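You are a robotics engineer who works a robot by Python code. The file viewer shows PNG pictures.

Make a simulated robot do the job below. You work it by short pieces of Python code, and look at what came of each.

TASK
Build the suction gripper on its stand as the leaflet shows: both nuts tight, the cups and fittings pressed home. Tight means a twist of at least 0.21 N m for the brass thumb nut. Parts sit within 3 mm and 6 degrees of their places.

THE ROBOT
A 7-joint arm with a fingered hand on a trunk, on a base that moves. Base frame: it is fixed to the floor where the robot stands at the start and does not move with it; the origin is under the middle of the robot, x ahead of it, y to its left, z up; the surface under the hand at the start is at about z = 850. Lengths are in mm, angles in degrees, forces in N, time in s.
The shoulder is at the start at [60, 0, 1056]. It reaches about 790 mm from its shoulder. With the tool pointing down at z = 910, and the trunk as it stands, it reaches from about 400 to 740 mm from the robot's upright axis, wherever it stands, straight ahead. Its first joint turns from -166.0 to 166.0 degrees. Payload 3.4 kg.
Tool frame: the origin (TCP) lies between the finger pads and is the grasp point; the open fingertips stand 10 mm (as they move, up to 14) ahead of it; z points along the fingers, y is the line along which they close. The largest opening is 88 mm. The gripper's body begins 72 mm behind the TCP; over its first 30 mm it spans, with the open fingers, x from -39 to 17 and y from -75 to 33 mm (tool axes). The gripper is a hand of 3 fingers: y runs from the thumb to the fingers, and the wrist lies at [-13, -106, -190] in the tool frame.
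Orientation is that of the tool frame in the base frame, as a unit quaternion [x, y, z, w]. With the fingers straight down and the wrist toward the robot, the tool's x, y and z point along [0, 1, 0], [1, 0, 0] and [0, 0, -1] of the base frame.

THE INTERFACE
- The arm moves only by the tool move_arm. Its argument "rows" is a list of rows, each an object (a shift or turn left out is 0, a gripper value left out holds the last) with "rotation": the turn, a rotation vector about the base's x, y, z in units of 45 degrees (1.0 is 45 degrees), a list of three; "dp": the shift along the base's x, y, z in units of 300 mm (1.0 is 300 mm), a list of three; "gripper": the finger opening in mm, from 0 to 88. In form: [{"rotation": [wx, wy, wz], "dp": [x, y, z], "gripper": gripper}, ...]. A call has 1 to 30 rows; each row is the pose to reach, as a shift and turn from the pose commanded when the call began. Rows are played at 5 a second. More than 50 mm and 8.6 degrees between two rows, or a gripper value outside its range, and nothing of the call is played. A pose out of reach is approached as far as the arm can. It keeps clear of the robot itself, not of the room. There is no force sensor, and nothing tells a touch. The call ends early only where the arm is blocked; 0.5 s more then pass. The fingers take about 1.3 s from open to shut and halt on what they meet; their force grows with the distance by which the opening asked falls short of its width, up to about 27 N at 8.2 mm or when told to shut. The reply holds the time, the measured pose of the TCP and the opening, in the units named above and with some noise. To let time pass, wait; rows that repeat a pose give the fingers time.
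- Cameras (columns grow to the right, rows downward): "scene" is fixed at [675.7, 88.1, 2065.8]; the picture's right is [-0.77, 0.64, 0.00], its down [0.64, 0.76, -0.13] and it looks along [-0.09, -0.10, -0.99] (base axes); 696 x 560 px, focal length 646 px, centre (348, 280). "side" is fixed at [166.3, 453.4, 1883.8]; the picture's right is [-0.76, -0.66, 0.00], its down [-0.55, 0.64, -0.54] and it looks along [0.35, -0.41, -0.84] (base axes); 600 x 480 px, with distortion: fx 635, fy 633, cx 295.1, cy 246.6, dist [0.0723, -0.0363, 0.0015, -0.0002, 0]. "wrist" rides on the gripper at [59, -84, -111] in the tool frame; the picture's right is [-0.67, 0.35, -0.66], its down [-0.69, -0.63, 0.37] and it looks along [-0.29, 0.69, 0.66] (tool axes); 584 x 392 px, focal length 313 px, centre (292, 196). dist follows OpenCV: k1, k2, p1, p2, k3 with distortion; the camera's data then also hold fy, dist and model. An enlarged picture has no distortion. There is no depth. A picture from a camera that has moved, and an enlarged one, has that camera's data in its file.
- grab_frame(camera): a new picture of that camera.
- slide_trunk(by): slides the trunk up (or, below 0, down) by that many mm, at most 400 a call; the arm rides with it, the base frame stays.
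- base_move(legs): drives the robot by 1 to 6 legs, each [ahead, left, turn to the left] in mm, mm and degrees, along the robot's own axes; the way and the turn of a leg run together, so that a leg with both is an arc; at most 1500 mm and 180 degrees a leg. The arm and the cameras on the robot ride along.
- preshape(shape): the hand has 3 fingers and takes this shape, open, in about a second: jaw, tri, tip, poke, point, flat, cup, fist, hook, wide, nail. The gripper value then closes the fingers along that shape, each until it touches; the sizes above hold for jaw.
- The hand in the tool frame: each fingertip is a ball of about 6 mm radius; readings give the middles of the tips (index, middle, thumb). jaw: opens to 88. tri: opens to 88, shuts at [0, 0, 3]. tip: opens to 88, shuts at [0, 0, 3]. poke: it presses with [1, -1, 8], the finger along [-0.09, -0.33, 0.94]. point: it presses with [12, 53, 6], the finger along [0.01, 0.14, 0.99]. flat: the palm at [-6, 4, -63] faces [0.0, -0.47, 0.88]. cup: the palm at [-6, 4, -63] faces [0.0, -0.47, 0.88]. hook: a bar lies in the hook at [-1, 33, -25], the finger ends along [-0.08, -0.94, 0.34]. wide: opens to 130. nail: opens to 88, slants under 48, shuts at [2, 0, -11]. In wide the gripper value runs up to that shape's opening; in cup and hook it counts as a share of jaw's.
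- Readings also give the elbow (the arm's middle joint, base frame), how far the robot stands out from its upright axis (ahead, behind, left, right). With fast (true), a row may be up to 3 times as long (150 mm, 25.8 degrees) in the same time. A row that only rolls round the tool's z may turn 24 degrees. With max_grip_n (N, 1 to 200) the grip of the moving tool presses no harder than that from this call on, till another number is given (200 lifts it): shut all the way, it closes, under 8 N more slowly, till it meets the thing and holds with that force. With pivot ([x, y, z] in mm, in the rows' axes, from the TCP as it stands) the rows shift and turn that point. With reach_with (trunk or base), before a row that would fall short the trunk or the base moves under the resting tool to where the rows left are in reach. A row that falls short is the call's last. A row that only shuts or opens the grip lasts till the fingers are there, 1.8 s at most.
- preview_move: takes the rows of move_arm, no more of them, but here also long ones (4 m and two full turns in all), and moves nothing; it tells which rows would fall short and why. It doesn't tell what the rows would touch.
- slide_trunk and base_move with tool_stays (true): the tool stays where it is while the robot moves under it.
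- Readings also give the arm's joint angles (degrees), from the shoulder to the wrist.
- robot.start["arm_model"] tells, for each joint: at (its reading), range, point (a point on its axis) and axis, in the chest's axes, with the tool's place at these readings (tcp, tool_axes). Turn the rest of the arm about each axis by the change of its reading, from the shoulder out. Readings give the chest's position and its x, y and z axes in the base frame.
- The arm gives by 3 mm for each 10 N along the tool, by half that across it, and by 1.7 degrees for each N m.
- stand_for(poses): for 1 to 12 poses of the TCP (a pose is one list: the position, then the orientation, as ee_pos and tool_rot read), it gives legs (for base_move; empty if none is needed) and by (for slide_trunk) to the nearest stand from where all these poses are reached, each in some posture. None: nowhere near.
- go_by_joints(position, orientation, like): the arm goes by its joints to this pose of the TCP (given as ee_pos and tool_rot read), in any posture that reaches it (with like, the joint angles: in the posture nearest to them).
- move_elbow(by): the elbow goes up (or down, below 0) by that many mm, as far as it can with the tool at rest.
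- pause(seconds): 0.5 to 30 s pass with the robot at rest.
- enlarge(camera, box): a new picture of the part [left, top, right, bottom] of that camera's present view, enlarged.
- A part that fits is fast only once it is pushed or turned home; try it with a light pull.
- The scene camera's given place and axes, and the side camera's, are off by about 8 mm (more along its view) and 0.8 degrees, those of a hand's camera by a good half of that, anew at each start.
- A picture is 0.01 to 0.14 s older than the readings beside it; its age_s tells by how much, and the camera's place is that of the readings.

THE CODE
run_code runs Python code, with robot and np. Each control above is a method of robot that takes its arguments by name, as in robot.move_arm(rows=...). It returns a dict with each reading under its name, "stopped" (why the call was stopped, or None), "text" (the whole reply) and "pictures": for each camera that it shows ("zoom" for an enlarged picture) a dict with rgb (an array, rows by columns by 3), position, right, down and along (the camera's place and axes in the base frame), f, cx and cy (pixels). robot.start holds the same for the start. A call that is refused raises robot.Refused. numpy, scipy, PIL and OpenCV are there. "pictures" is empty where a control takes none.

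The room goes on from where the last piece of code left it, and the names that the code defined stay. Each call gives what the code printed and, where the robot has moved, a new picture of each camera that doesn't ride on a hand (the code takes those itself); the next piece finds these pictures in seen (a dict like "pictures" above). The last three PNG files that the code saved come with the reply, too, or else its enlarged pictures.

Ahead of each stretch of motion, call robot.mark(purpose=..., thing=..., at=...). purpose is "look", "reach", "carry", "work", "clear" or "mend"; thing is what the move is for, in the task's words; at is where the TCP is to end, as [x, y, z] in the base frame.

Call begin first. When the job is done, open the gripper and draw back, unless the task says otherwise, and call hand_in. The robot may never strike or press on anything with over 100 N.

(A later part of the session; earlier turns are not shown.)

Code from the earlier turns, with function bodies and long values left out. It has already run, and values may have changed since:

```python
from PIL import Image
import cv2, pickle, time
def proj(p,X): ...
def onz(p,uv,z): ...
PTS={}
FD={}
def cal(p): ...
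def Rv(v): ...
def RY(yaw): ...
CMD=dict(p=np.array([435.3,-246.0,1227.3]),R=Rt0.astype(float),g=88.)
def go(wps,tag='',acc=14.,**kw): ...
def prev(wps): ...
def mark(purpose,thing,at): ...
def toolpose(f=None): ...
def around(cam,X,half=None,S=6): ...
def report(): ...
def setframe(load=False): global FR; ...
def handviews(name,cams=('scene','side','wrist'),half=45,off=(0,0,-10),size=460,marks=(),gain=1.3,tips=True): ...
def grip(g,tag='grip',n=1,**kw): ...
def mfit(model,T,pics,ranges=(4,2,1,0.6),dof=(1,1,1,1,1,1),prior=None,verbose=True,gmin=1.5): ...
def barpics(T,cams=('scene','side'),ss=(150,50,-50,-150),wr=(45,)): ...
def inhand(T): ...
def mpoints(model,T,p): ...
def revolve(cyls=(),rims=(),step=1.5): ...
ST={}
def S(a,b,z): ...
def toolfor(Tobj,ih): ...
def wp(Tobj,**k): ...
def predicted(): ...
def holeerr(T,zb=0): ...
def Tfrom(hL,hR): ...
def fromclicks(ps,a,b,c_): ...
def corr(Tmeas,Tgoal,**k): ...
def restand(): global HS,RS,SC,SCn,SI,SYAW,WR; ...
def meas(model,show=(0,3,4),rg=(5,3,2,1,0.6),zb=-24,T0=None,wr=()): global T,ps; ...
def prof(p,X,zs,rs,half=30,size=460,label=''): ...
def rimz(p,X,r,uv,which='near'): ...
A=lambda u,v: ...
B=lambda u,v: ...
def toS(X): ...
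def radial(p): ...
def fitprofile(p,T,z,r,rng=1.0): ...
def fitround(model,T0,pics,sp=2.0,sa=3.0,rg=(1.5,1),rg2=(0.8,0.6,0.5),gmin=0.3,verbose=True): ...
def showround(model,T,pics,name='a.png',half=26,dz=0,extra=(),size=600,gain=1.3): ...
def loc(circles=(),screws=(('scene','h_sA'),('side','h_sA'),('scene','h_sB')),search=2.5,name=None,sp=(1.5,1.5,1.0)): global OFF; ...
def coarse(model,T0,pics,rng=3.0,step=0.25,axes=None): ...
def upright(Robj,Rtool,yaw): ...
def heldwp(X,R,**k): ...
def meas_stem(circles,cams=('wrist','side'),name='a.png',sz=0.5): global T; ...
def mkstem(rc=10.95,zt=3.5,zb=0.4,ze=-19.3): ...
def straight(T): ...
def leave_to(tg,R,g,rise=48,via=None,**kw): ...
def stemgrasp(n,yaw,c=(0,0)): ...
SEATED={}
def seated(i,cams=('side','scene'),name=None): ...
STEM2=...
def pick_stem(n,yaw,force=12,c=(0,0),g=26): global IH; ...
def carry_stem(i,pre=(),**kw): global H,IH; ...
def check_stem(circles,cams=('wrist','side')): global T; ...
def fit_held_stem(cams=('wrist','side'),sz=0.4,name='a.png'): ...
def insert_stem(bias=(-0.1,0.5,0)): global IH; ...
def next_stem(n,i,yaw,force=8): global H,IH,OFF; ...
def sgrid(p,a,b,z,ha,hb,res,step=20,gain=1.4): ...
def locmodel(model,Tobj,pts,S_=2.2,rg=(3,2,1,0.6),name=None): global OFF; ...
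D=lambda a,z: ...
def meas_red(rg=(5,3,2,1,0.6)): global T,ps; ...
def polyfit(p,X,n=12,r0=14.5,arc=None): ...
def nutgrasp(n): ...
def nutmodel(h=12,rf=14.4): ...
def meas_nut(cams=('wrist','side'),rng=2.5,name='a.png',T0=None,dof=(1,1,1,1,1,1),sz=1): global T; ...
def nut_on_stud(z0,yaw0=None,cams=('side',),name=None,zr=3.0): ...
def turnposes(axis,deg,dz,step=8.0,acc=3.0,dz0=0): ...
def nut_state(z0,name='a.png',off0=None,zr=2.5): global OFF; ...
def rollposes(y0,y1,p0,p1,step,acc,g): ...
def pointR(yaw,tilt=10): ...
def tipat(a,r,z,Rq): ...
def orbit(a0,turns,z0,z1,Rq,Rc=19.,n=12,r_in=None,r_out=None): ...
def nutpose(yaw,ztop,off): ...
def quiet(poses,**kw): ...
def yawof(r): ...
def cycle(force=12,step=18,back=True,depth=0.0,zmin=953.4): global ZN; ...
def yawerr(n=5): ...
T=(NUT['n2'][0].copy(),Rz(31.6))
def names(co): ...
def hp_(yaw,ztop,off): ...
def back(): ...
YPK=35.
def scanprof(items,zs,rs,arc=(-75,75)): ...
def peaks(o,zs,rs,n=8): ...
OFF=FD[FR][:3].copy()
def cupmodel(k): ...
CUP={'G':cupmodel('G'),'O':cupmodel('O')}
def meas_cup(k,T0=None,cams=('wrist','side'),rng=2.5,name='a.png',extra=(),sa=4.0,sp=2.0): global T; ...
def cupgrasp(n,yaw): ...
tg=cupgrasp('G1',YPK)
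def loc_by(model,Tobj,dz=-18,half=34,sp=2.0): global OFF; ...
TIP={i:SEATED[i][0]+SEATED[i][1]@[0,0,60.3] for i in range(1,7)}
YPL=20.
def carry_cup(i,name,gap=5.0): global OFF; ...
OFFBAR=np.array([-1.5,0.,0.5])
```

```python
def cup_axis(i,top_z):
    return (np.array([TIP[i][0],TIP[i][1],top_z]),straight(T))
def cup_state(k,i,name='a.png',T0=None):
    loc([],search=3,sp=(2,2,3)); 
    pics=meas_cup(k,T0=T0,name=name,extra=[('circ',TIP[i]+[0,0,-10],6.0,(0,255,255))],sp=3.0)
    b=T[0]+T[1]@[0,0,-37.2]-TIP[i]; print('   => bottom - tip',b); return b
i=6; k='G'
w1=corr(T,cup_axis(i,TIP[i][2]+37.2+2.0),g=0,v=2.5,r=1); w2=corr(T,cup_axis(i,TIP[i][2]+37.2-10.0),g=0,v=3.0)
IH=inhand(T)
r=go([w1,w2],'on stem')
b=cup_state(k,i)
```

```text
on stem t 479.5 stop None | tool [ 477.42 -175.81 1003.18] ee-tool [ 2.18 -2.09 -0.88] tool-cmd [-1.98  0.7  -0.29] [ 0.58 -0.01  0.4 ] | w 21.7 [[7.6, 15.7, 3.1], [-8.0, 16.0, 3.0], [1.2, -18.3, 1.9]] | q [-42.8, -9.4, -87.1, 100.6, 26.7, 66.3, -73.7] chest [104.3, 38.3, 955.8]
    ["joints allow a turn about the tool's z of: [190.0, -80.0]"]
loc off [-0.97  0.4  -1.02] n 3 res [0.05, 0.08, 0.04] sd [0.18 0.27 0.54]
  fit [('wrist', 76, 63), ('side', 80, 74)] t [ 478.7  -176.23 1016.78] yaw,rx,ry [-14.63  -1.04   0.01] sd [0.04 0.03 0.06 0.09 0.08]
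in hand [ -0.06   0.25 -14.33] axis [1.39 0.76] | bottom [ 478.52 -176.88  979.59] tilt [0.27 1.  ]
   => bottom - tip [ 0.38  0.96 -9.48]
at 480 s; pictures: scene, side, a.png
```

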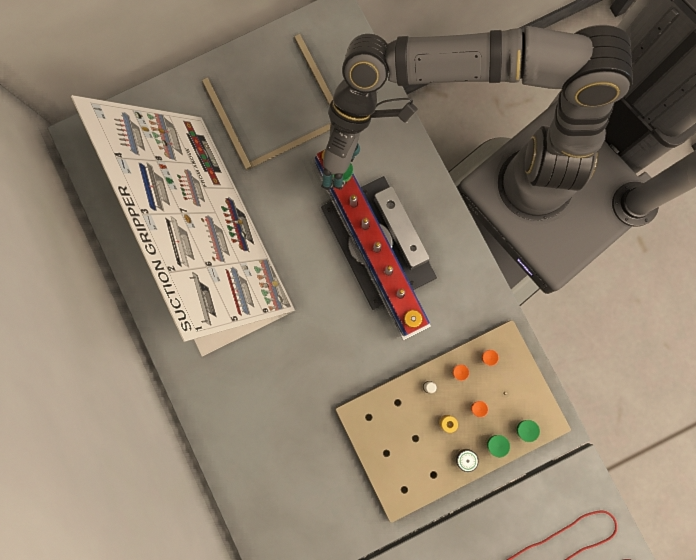

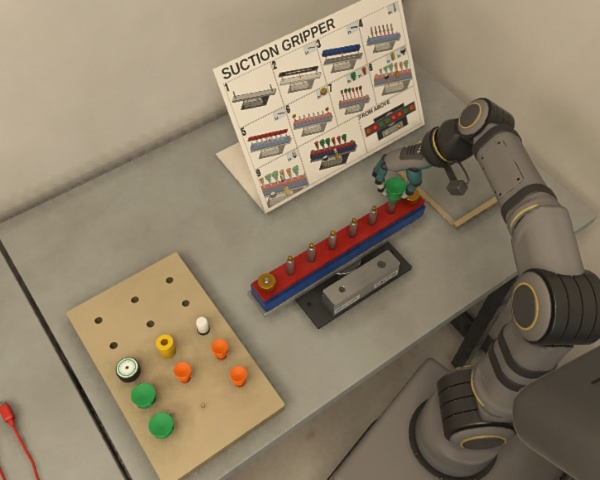

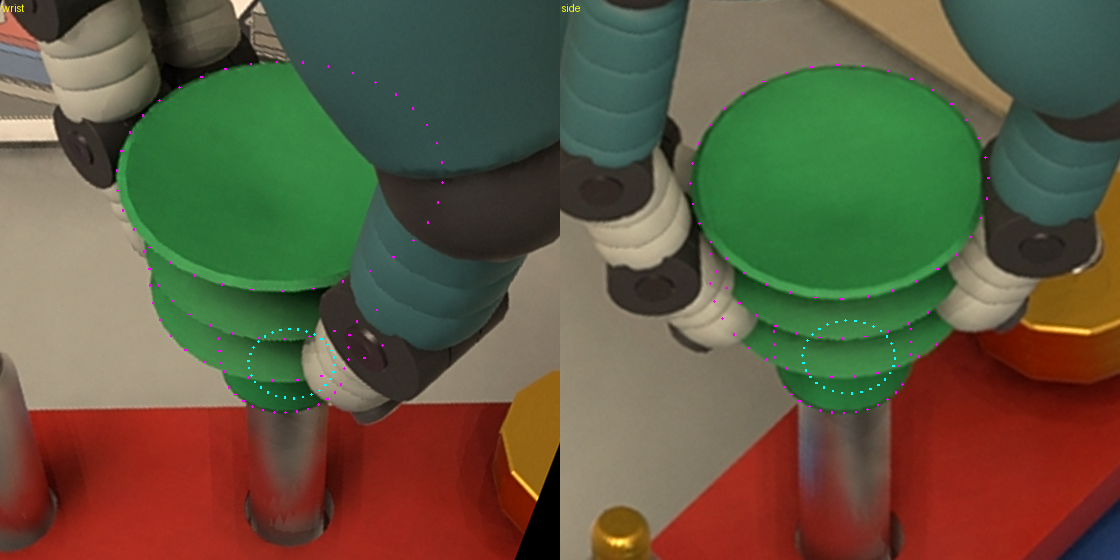

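```python
mark('work','green cup (press home)',CMD['p']+[0,0,-5])
p_home=CMD['p']+[-0.3,-0.8,0]
r=go([dict(p=p_home+[0,0,-5],R=CMD['R'],g=0,v=2.5)],'press')
b=cup_state(k,i,T0=T)
```

```text
press t 481.0 stop None | tool [ 477.07 -178.36  998.21] ee-tool [ 0.83 -0.04  0.79] tool-cmd [-2.03 -1.04 -0.26] [ 0.6  -0.03  0.41] | w 20.7 [[6.1, 14.7, 3.2], [-6.8, 15.1, 2.9], [0.9, -17.0, 1.8]] | q [-44.6, -9.7, -88.9, 101.0, 26.5, 65.8, -74.0] chest [104.2, 38.4, 955.8]
    ["joints allow a turn about the tool's z of: [190.0, -80.0]"]
loc off [-0.65  0.12  1.32] n 3 res [0.02, 0.08, 0.06] sd [0.18 0.27 0.54]
  fit [('wrist', 71, 51), ('side', 80, 62)] t [ 478.14 -176.6  1016.57] yaw,rx,ry [-14.62  -0.06  -0.93] sd [0.05 0.04 0.07 0.1  0.11]
in hand [  0.83  -0.02 -16.77] axis [ 1.15 -0.54] | bottom [ 478.71 -176.79  979.37] tilt [-0.88  0.29]
   => bottom - tip [ 0.57  1.04 -9.69]
at 481 s; pictures: scene, side, a.png
```

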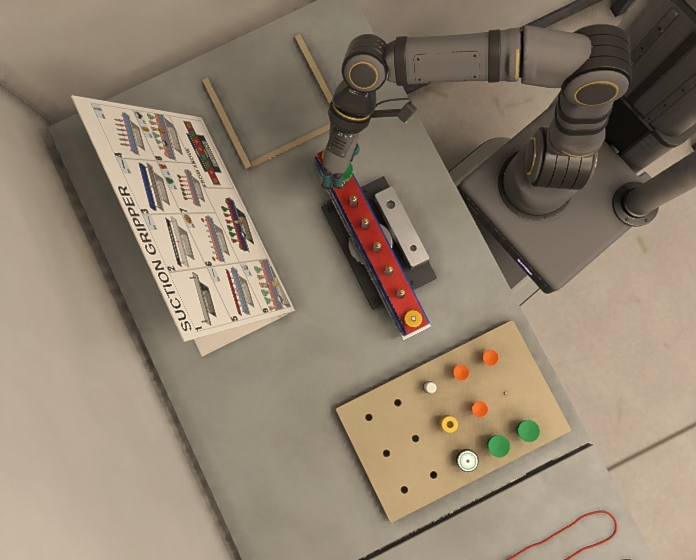

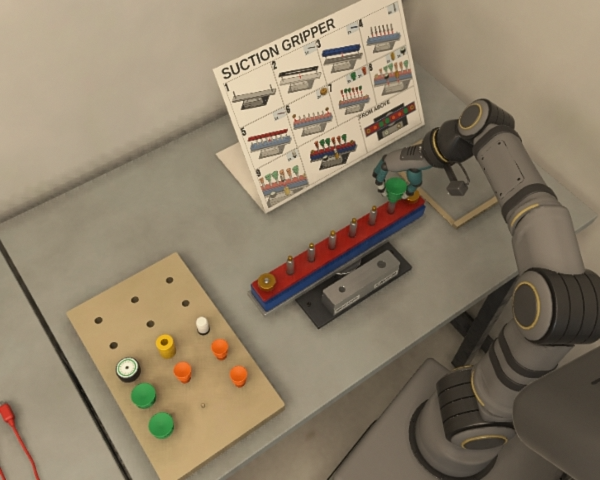

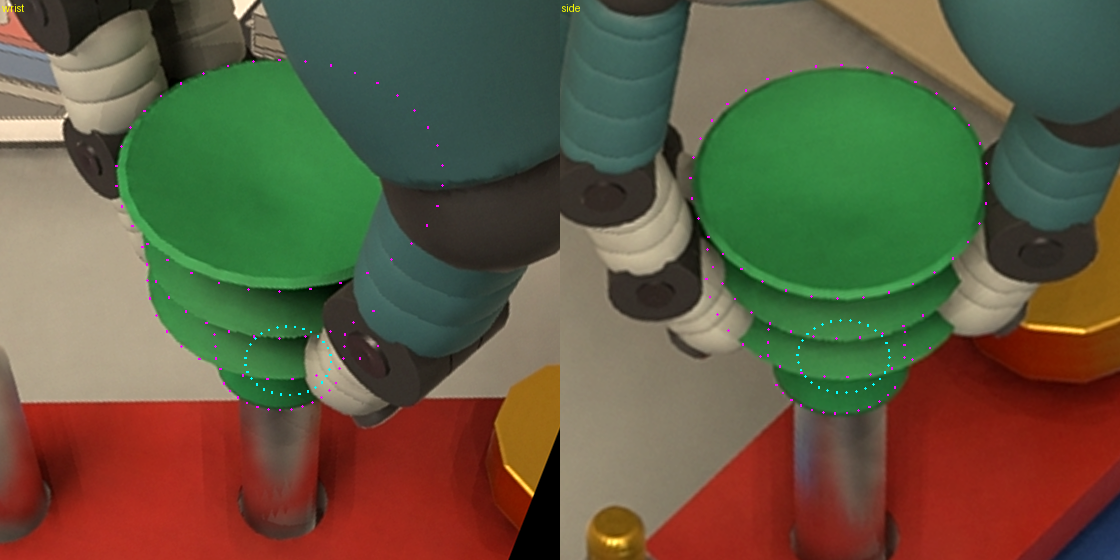

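```python
mark('work','green cup (check with a light pull)',CMD['p']+[0,0,10])
r=go([dict(p=CMD['p']+[0,0,10],R=CMD['R'],g=0,v=3.5)],'pull')
b=cup_state(k,i,T0=T)
```

```text
pull t 482.2 stop None | tool [ 476.26 -177.99 1008.68] ee-tool [ 1.14 -1.61  0.42] tool-cmd [-2.83 -0.67  0.21] [0.52 0.07 0.37] | w 15.8 [[7.1, 10.7, 1.8], [-7.4, 10.9, 2.0], [1.0, -11.0, 1.0]] | q [-43.4, -9.4, -87.7, 99.4, 26.5, 67.3, -73.2] chest [104.4, 38.4, 955.8]
    ["joints allow a turn about the tool's z of: [180.0, -80.0]"]
loc off [-1.25 -0.42  0.04] n 3 res [0.01, 0.03, 0.03] sd [0.18 0.27 0.53]
  fit [('wrist', 40, 30), ('side', 65, 44)] t [ 477.34 -179.55 1016.54] yaw,rx,ry [-14.64  -1.02  -1.24] sd [0.09 0.06 0.12 0.13 0.16]
in hand [-1.45 -1.09 -8.04] axis [ 2.06 -0.36] | bottom [ 477.96 -180.4   979.35] tilt [-0.94  1.3 ]
   => bottom - tip [-0.19 -2.56 -9.72]
at 482 s; pictures: scene, side, a.png
```

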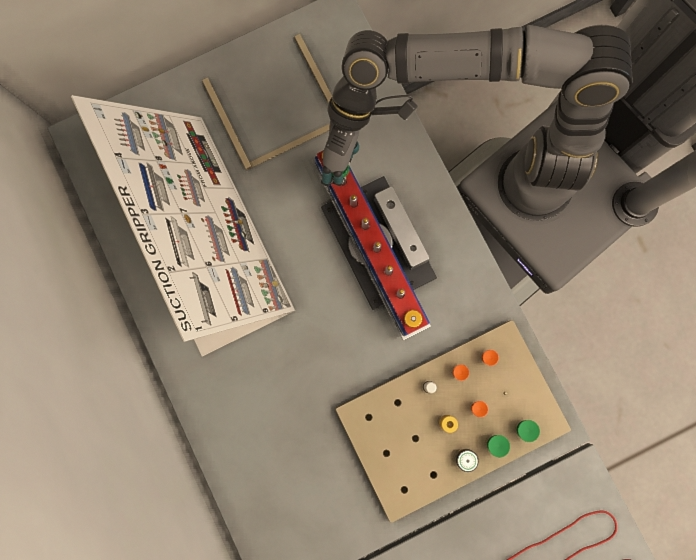

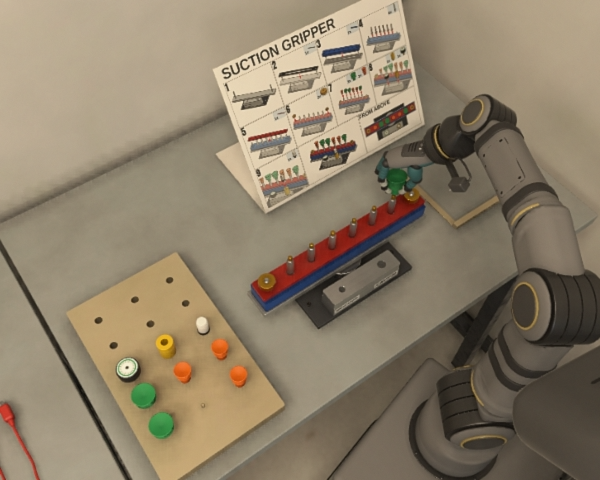

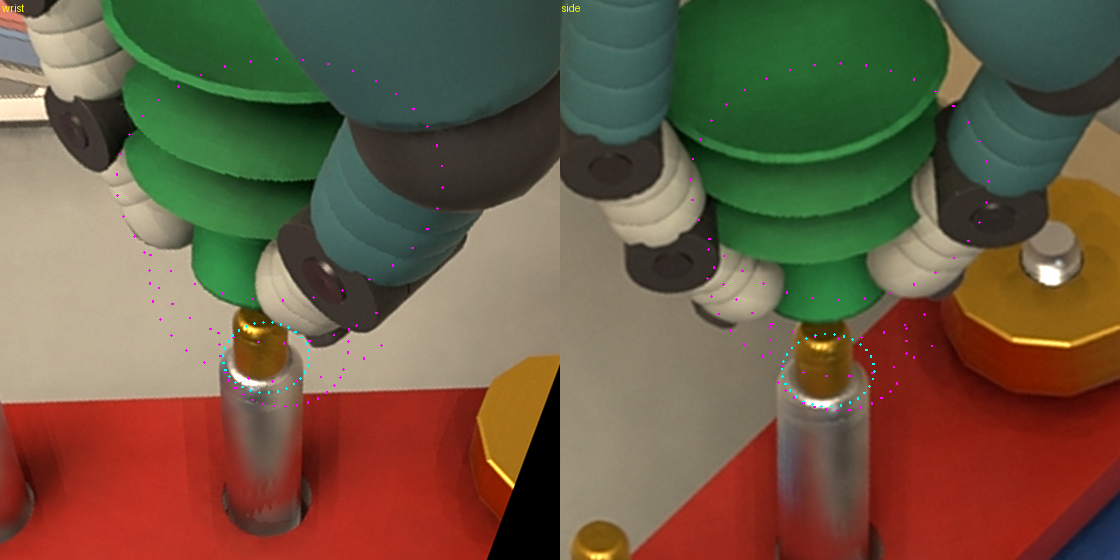

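```python
def score(model,Tq,pics):
    s=0
    for p_ in pics:
        if 'gx' not in p_:
            kk=p_['f']/np.linalg.norm(Tq[0]-p_['position']); im=cv2.GaussianBlur(np.sqrt(p_['rgb'].astype(np.float32)+6)*16,(0,0),max(0.3*kk,0.8)); p_['gx']=cv2.Sobel(im,cv2.CV_32F,1,0)*kk/8; p_['gy']=cv2.Sobel(im,cv2.CV_32F,0,1)*kk/8
        P,Tn=mpoints(model,Tq,p_); W=Tq[0]+P@Tq[1].T; uv=proj(p_,W); tn=proj(p_,W+0.1*Tn@Tq[1].T)-uv; tn/=np.linalg.norm(tn,axis=1,keepdims=True); Q=(uv-0.5).astype(np.float32)[None]
        g=cv2.remap(p_['gx'],Q[...,0],Q[...,1],cv2.INTER_LINEAR)[0]*tn[:,1:2]-cv2.remap(p_['gy'],Q[...,0],Q[...,1],cv2.INTER_LINEAR)[0]*tn[:,0:1]
        s+=np.sqrt(np.minimum(np.linalg.norm(g,axis=-1),80)).mean()
    return s
from scipy.optimize import differential_evolution
def globalfit(model,T0,pics,dt=(5,5,8),da=12,piv=-20,it=40):
    def mk(x):
        R_=Rv([x[3],x[4],0])@T0[1]; return T0[0]+T0[1]@[0,0,piv]+x[:3]-R_@[0,0,piv],R_
    s=differential_evolution(lambda x:-score(model,mk(x),pics),[(-d,d) for d in dt]+[(-da,da)]*2,seed=1,popsize=14,maxiter=it,tol=1e-4,polish=False)
    return mk(s.x)
t_,R_=toolpose(); T0=(t_+R_@[0,0,-28],np.eye(3))
pics=[around(c,T0[0]+[0,0,-18],half=40) for c in ('wrist','side')]
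T1=globalfit(CUP['G'],T0,pics,it=60); pics=meas_cup('G',T0=T1,rng=0.5); print(T[0]+T[1]@[0,0,-37.2]-TIP[6])
handviews('c.png',half=60,off=(0,0,-10),size=600); seated(6,cams=('side',))
```

```text
fit [('wrist', 64, 50), ('side', 81, 72)] t [ 483.78 -181.07 1035.35] yaw,rx,ry [-0.33  5.19  7.58] sd [0.05 0.05 0.06 0.09 0.1 ]
in hand [ -4.94   4.44 -26.88] axis [-6.97  5.33] | bottom [ 478.89 -177.7   998.63] tilt [ 7.53 -5.18]
[0.75 0.13 9.56]
  fit [('side', 70, 56)] t [ 478.23 -176.26  928.92] yaw,rx,ry [-0.   -0.62 -0.48] sd [0.38 0.78 1.16 0.33 0.18]
6 collar-hole [0.23 1.13 0.18] top-hole [-0.28  1.78 60.47]
at 482 s; pictures: a.png, c.png
```

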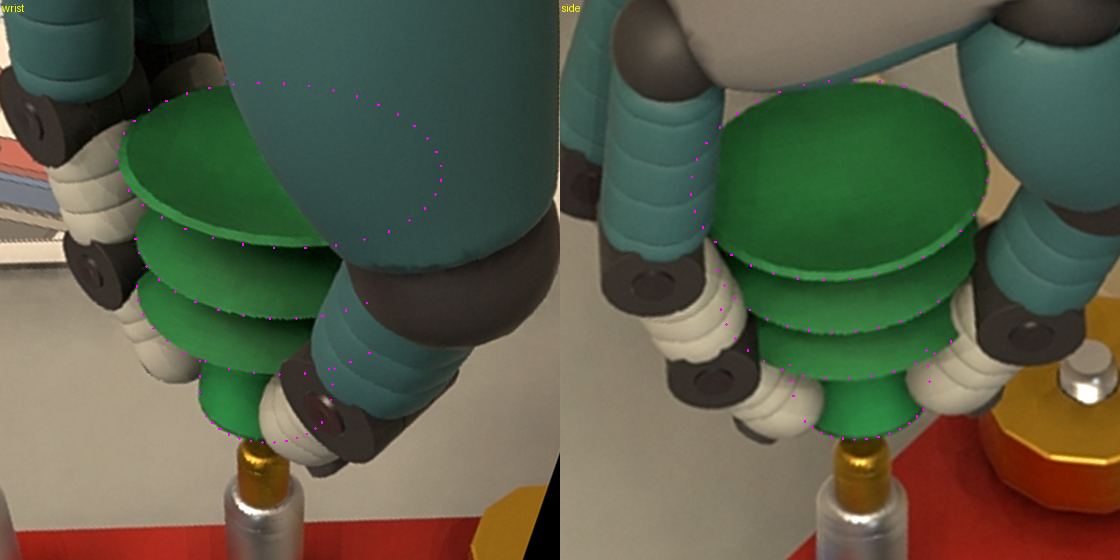

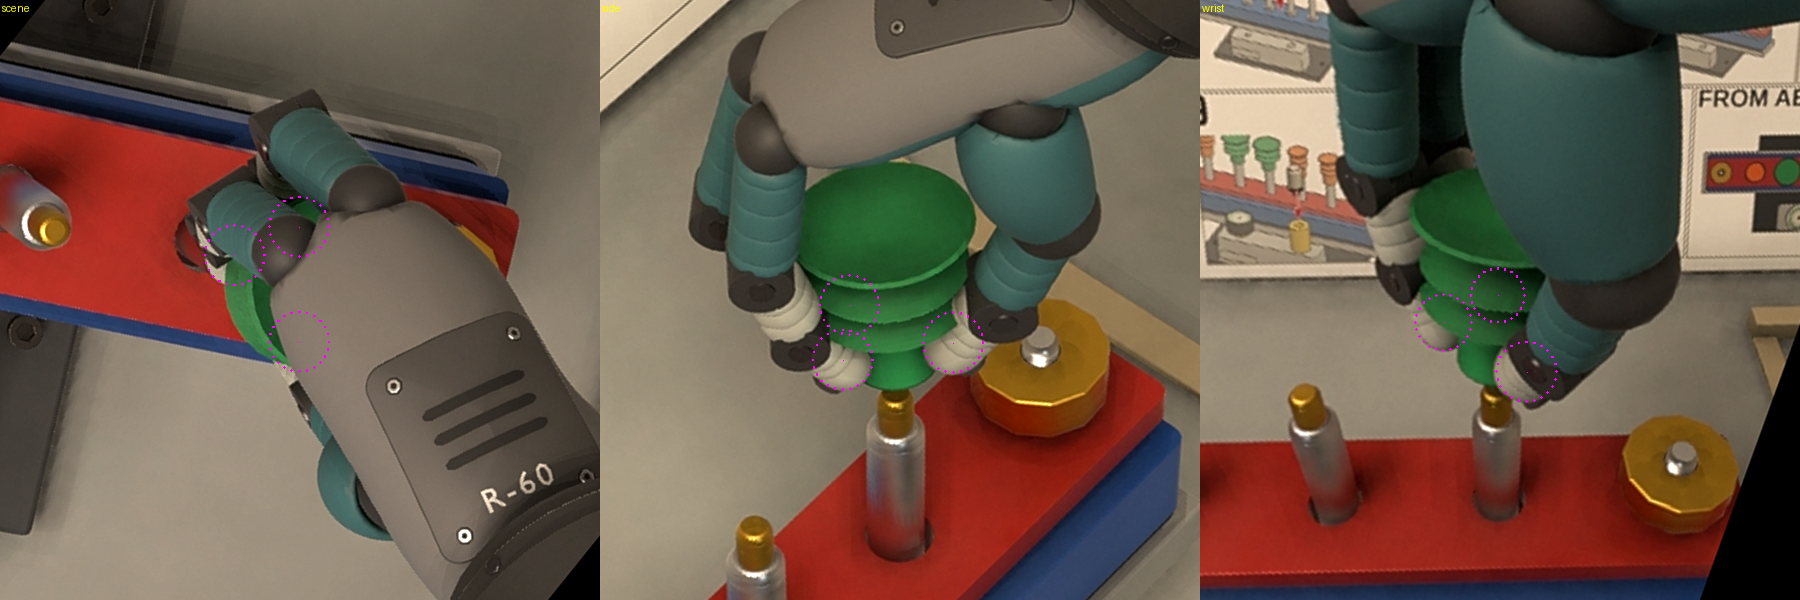

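```python
def stem_now(i,cams=('wrist','side'),name=None):
    H_=PTS['c%d'%i]; pics=[around(c,H_+[0,0,38],half=28) for c in cams]
    Ts=fitround(STEM2,(H_+[0,0,0.1],np.eye(3)),pics,sp=0.7,sa=1.0,rg=(1.5,1.0),rg2=(1,0.6,0.5)); tp=Ts[0]+Ts[1]@[0,0,60.3]
    print(' stem',i,'collar-hole',Ts[0]-H_,'top-hole',tp-H_,'was',TIP[i]-H_)
    if name: showround(STEM2,Ts,pics,name,half=30,dz=38,size=450)
    return tp
Tc=T; tp=stem_now(6,name='b.png'); T=Tc
```

```text
fit [('wrist', 65, 56), ('side', 78, 64)] t [ 478.45 -177.16  926.94] yaw,rx,ry [-0.   -0.09 -0.12] sd [0.08 0.07 0.1  0.11 0.12]
 stem 6 collar-hole [ 0.44  0.23 -1.8 ] top-hole [ 0.32  0.33 58.5 ] was [ 0.14 -0.44 60.33]
at 482 s; pictures: b.png
```

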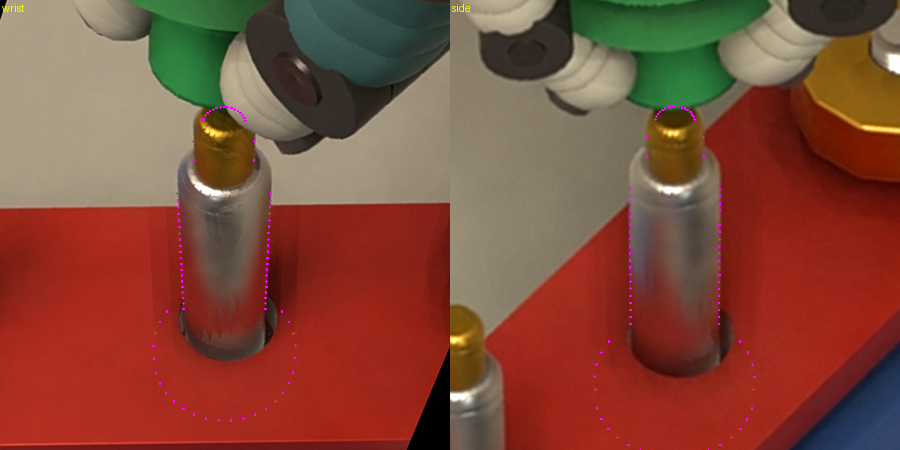

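```python
TIP[6]=np.r_[tp[:2],TIP[6][2]]
IH=inhand(T)
w1=corr(T,cup_axis(i,TIP[i][2]+37.2+4.0),g=0,v=14)
mark('mend','green cup (set it back on the stem)',w1['p']+[0,0,-14])
r=go([w1],'straighten')
b=cup_state(k,i)
```

```text
straighten t 483.7 stop None | tool [ 475.62 -176.75 1003.46] ee-tool [ 0.38 -0.45 -0.26] tool-cmd [-1.6  -0.96  0.68] [0.49 0.02 0.5 ] | w 15.3 [[6.7, 9.7, 2.4], [-7.4, 10.9, 2.0], [0.7, -9.5, 1.1]] | q [-25.0, -19.6, -65.5, 109.2, 20.5, 54.8, -74.3] chest [104.3, 38.4, 955.8]
    ["joints allow a turn about the tool's z of: [210.0, -100.0]"]
loc off [-1.03 -0.06  0.45] n 3 res [0.01, 0.03, 0.02] sd [0.18 0.27 0.53]
  fit [('wrist', 66, 49), ('side', 65, 55)] t [ 479.17 -176.09 1031.67] yaw,rx,ry [0.08 0.47 0.2 ] sd [0.07 0.07 0.08 0.14 0.13]
in hand [ -4.7    5.36 -27.7 ] axis [-7.45  5.41] | bottom [ 479.04 -175.79  994.47] tilt [ 0.2  -0.47]
   => bottom - tip [0.72 1.28 5.41]
at 484 s; pictures: scene, side, a.png
```

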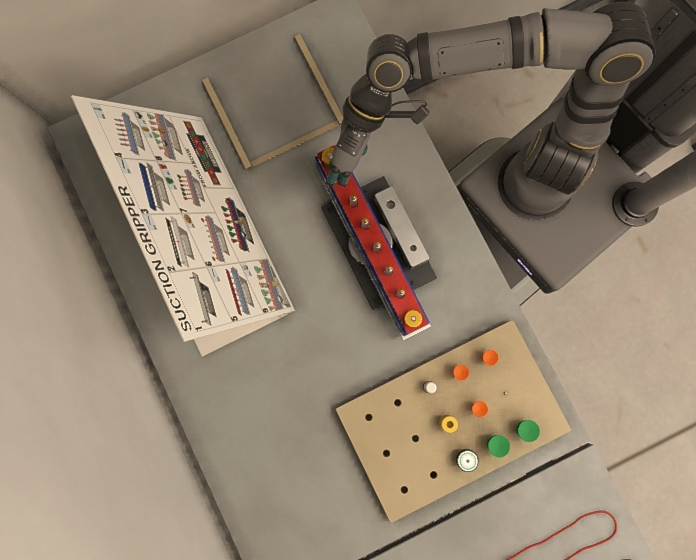

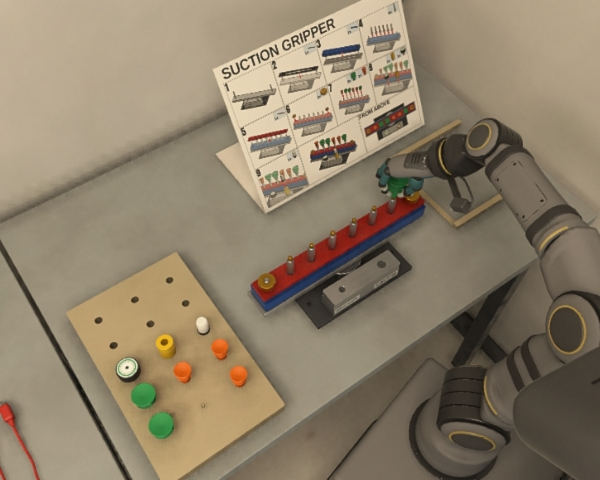

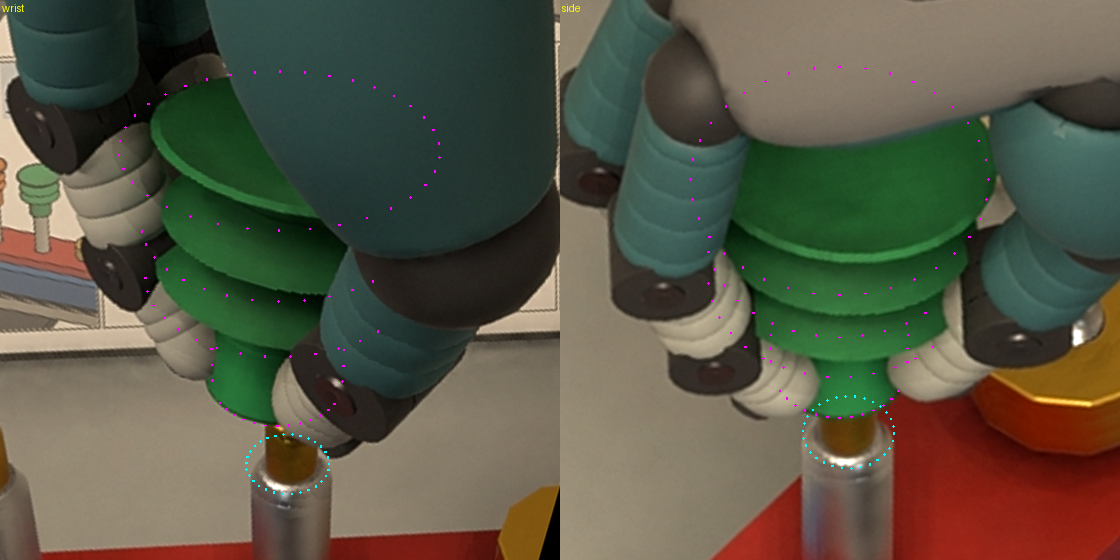

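```python
T0=predicted()
pics=[around(c,T0[0]+[0,0,-18],half=40) for c in ('wrist','side')]
T1=globalfit(CUP['G'],T0,pics,dt=(4,4,4),da=12,piv=-30,it=60); pics=meas_cup('G',T0=T1,rng=0.5); print(T[0]+T[1]@[0,0,-37.2]-TIP[6])
```

```text
fit [('wrist', 62, 55), ('side', 73, 61)] t [ 479.8  -179.87 1031.11] yaw,rx,ry [0.07 8.02 0.65] sd [0.05 0.05 0.06 0.09 0.11]
in hand [ -8.36   4.56 -26.76] axis [-14.54   3.13] | bottom [ 479.37 -174.68  994.28] tilt [ 0.66 -7.99]
[1.05 2.39 5.21]
at 484 s; pictures: a.png
```

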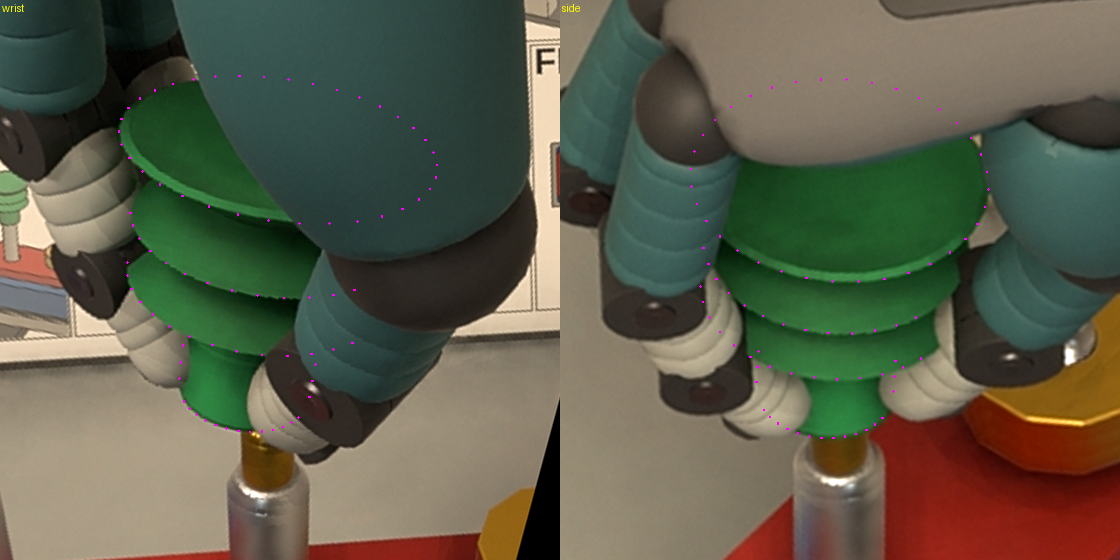

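```python
IH=inhand(T)
w1=corr(T,cup_axis(i,TIP[i][2]+37.2+2.5),g=0,v=16)
r=go([w1],'straighten',acc=20)
def cup_state2(k,i,name='a.png',dt=(3,3,4),da=7,T0=None):
    loc([],search=3,sp=(2,2,3)); T0=T0 or predicted()
    pics=[around(c,T0[0]+T0[1]@[0,0,-18],half=36) for c in ('wrist','side')]
    T1=globalfit(CUP[k],T0,pics,dt=dt,da=da,piv=-25,it=40)
    meas_cup(k,T0=T1,rng=0.25,name=name,extra=[('circ',TIP[i]+[0,0,-10],6.0,(0,255,255))])
    b=T[0]+T[1]@[0,0,-37.2]-TIP[i]; print('   => bottom - tip',b); return b
b=cup_state2(k,i)
```

```text
straighten t 484.8 stop None | tool [ 474.   -179.11 1001.28] ee-tool [0.7  1.11 0.52] tool-cmd [-2.06 -2.14  1.17] [ 0.2  -0.11  0.4 ] | w 15.3 [[6.7, 9.7, 2.4], [-7.4, 10.9, 2.0], [1.0, -9.4, 1.8]] | q [-18.1, -22.7, -55.6, 114.0, 13.1, 47.8, -72.8] chest [104.2, 38.5, 955.8]
    ["joints allow a turn about the tool's z of: [230.0, -140.0]"]
loc off [-0.94 -0.39  1.2 ] n 3 res [0.02, 0.06, 0.04] sd [0.18 0.26 0.54]
  fit [('wrist', 67, 53), ('side', 67, 52)] t [ 477.99 -177.04 1029.97] yaw,rx,ry [ 0.02 -0.59  0.9 ] sd [0.06 0.05 0.07 0.12 0.11]
in hand [ -8.1    4.39 -27.29] axis [-14.62   4.27] | bottom [ 477.41 -177.42  992.78] tilt [0.9  0.59]
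   => bottom - tip [-0.92 -0.35  3.71]
at 485 s; pictures: scene, side, a.png
```

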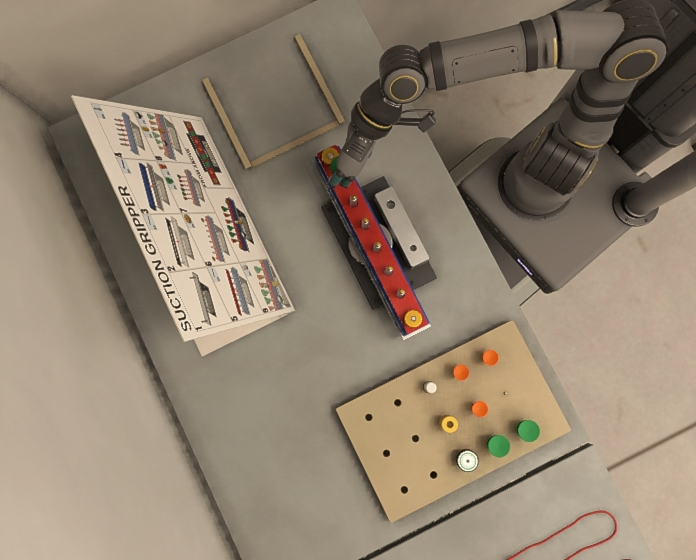

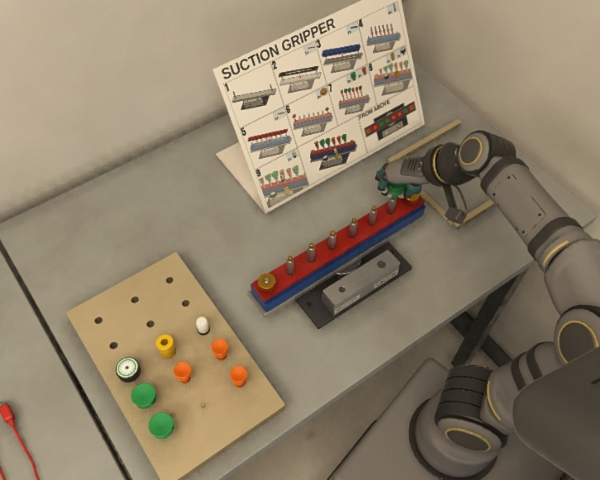

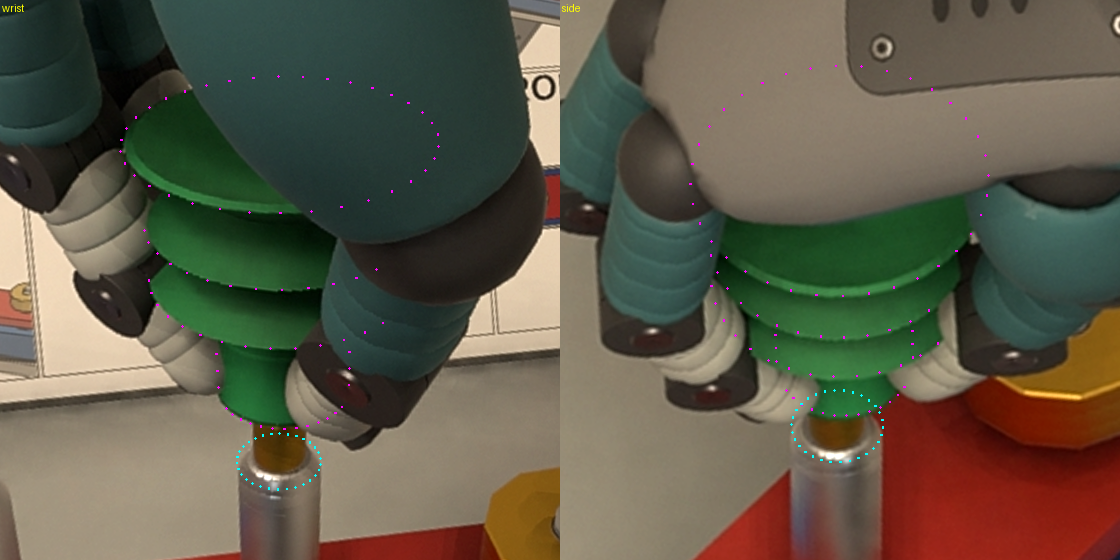

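```python
IH=inhand(T)
w1=corr(T,cup_axis(i,TIP[i][2]+37.2+1.8),g=0,v=2.0,r=0.7); w2=corr(T,cup_axis(i,TIP[i][2]+37.2-11.0),g=0,v=3.0)
r=go([w1,w2],'on stem')
b=cup_state2(k,i,dt=(3,3,5))
```

```text
on stem t 487.0 stop None | tool [ 474.11 -178.07  989.05] ee-tool [-0.11 -0.73  0.35] tool-cmd [-2.76 -1.37  3.66] [0.15 0.02 0.36] | w 5.0 [[6.7, 4.1, 1.8], [-7.8, 2.2, -0.5], [1.2, 1.6, -2.2]] | q [-19.0, -23.3, -57.2, 116.3, 14.1, 45.4, -74.5] chest [104.6, 39.6, 956.4]
    ["joints allow a turn about the tool's z of: [230.0, -140.0]"]
loc off [-3.33 -0.72  2.61] n 3 res [0.02, 0.16, 0.11] sd [0.18 0.27 0.55]
  fit [('wrist', 65, 41), ('side', 55, 42)] t [ 479.63 -181.28 1012.18] yaw,rx,ry [-0.08  4.63  2.24] sd [0.1  0.08 0.09 0.15 0.15]
in hand [-11.7    6.   -21.54] axis [-19.48   4.51] | bottom [ 478.18 -178.28  975.13] tilt [ 2.23 -4.62]
   => bottom - tip [ -0.15  -1.21 -13.94]
at 490 s; pictures: scene, side, a.png
```

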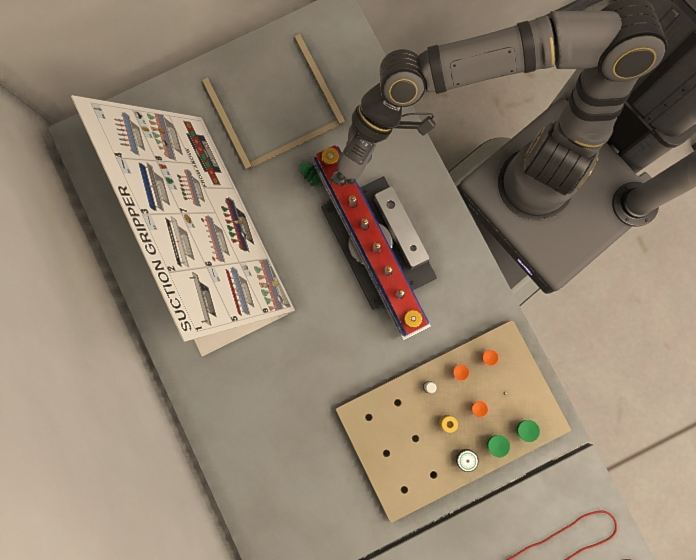

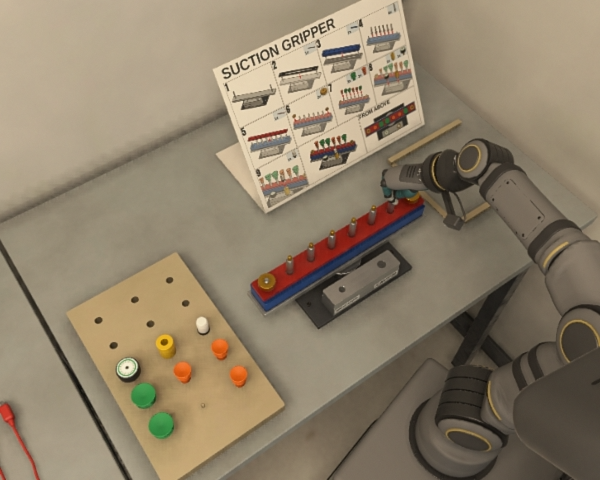

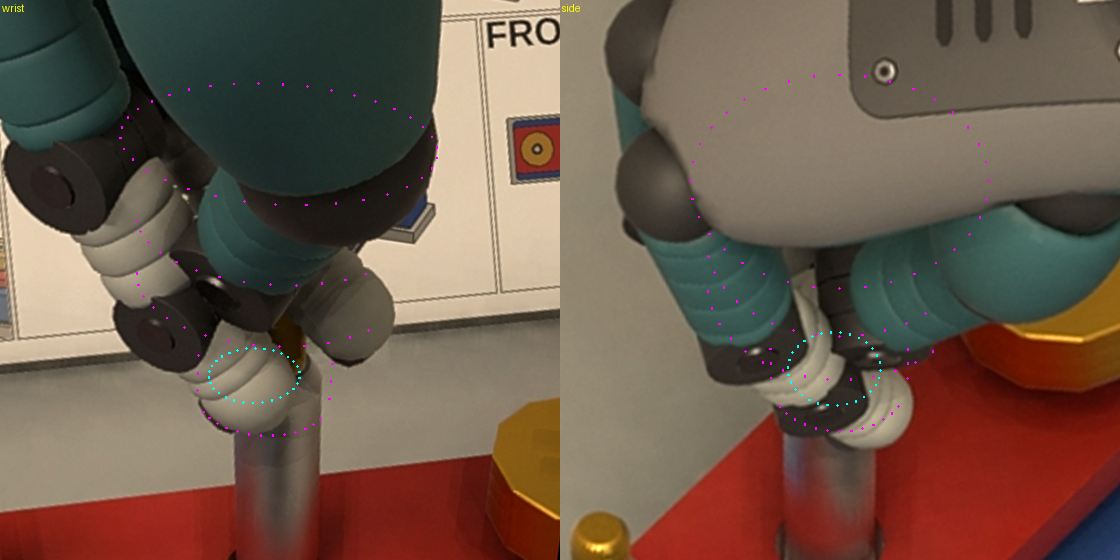

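```python
a=robot.enlarge(camera='scene',box=[252,127,368,220])['pictures']['zoom']
pz=dict(a); pz['cam']='scene'; pz=cal(pz)
Xg=onz(pz,np.array([348.,280.]),866); print(Xg,toS(Xg))
Image.fromarray(a['rgb']).resize((1392,1120),Image.LANCZOS).save('a.png')
print(toS(TIP[6]),toS(ST['tR']))
```

```text
[ 502.49 -247.65  866.  ] [  39.89 -174.97  866.  ]
[  -0.32 -112.14  989.07] [   0.   -160.2   961.49]
at 490 s; pictures: a.png
```

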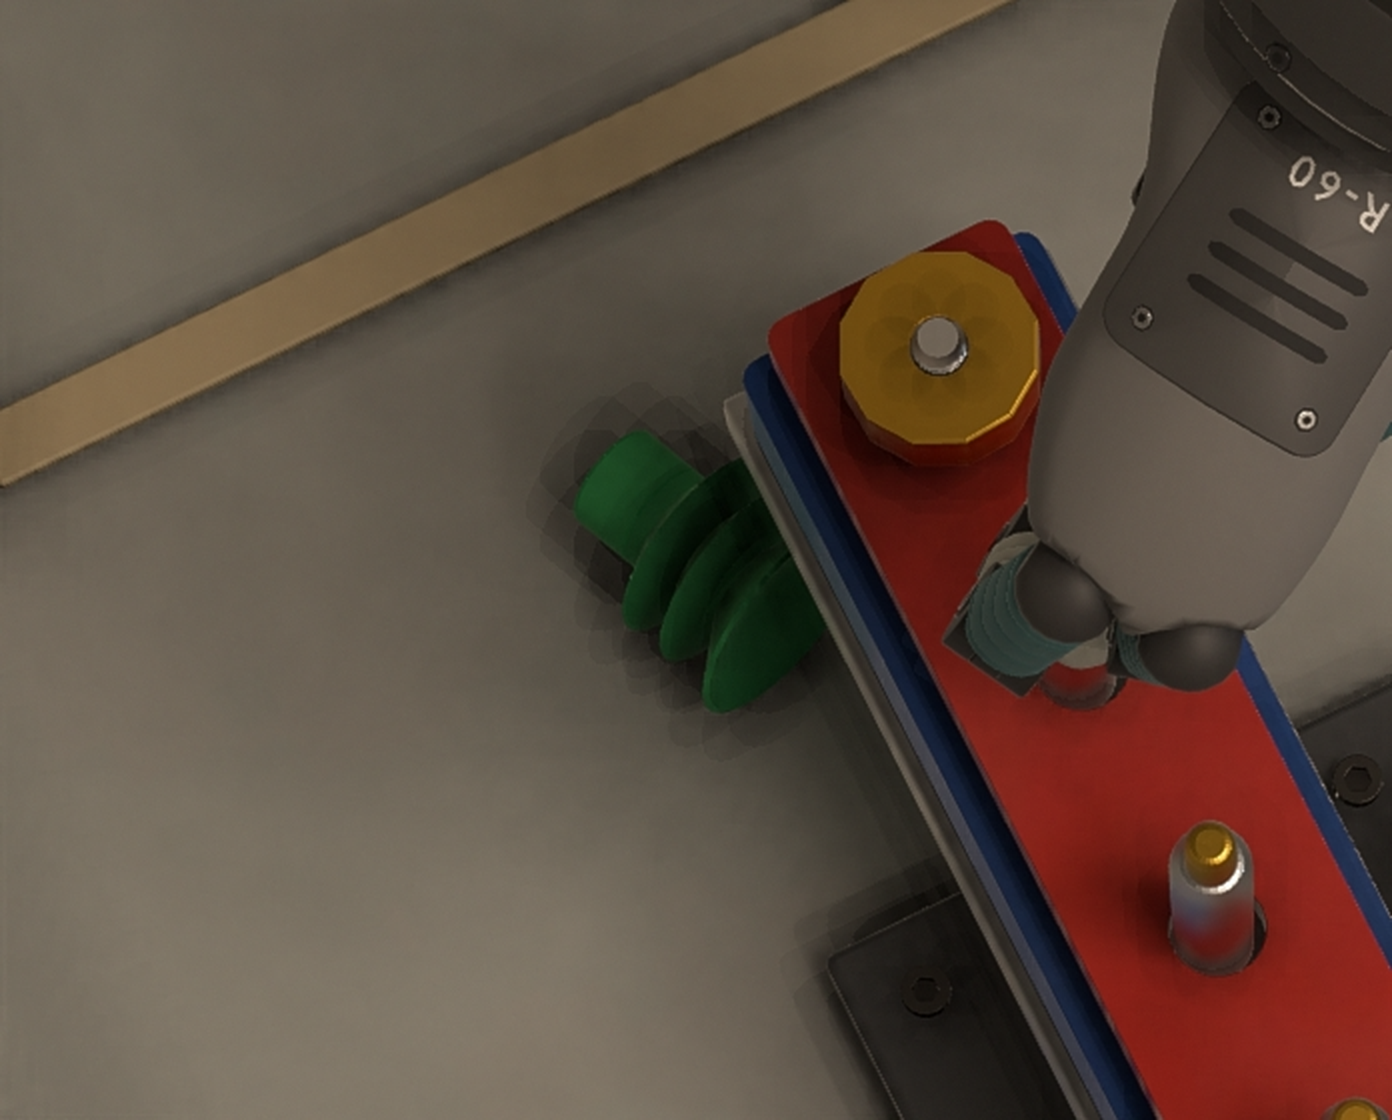

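```python
mark('mend','green cup (fallen on the table)',CMD['p']+[0,0,45])
r=grip(50,'open')
r=go([dict(p=CMD['p']+[0,0,25],R=CMD['R'],g=50,v=18,r=12),dict(p=np.array([485,-200,1035.]),R=RY(40),g=50,v=25)],'rise')
OFF=np.array([-1.,0.,0.7]); ims=loc([],search=3,sp=(2,2,2))
a=robot.enlarge(camera='scene',box=[252,127,368,220])['pictures']['zoom']
Image.fromarray(a['rgb']).resize((1044,840),Image.LANCZOS).save('a.png')
Image.fromarray(robot.grab_frame(camera='wrist')['pictures']['wrist']['rgb']).resize((1168,784)).save('b.png')
```

```text
open t 491.4 stop None | tool [ 474.18 -177.27  986.17] ee-tool [ 0.92 -0.83 -1.27] tool-cmd [-2.69 -0.57  0.78] [0.31 0.2  0.39] | w 48.1 [[6.9, 30.3, 2.6], [-6.4, 30.8, 3.0], [0.8, -31.8, 2.1]] | q [-19.4, -23.1, -57.7, 116.6, 14.4, 45.2, -74.8] chest [105.8, 39.5, 954.6]
    ["joints allow a turn about the tool's z of: [230.0, -140.0]"]
rise t 494.5 stop None | tool [ 483.05 -201.37 1036.28] ee-tool [ 1.15  0.27 -1.88] tool-cmd [-1.95 -1.37  1.28] [ 0.46 -0.06  0.25] | w 48.5 [[6.9, 30.3, 2.6], [-8.2, 31.2, 3.1], [0.8, -31.8, 2.1]] | q [-76.2, -27.0, -108.2, 78.9, 10.8, 82.9, -76.8] chest [105.9, 39.3, 954.6]
    ["joints allow a turn about the tool's z of: [190.0, -40.0]"]
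loc off [-0.81 -0.2  -0.67] n 3 res [0.07, 0.06, 0.06] sd [0.18 0.29 0.52]
at 495 s; pictures: scene, side, a.png, b.png
```

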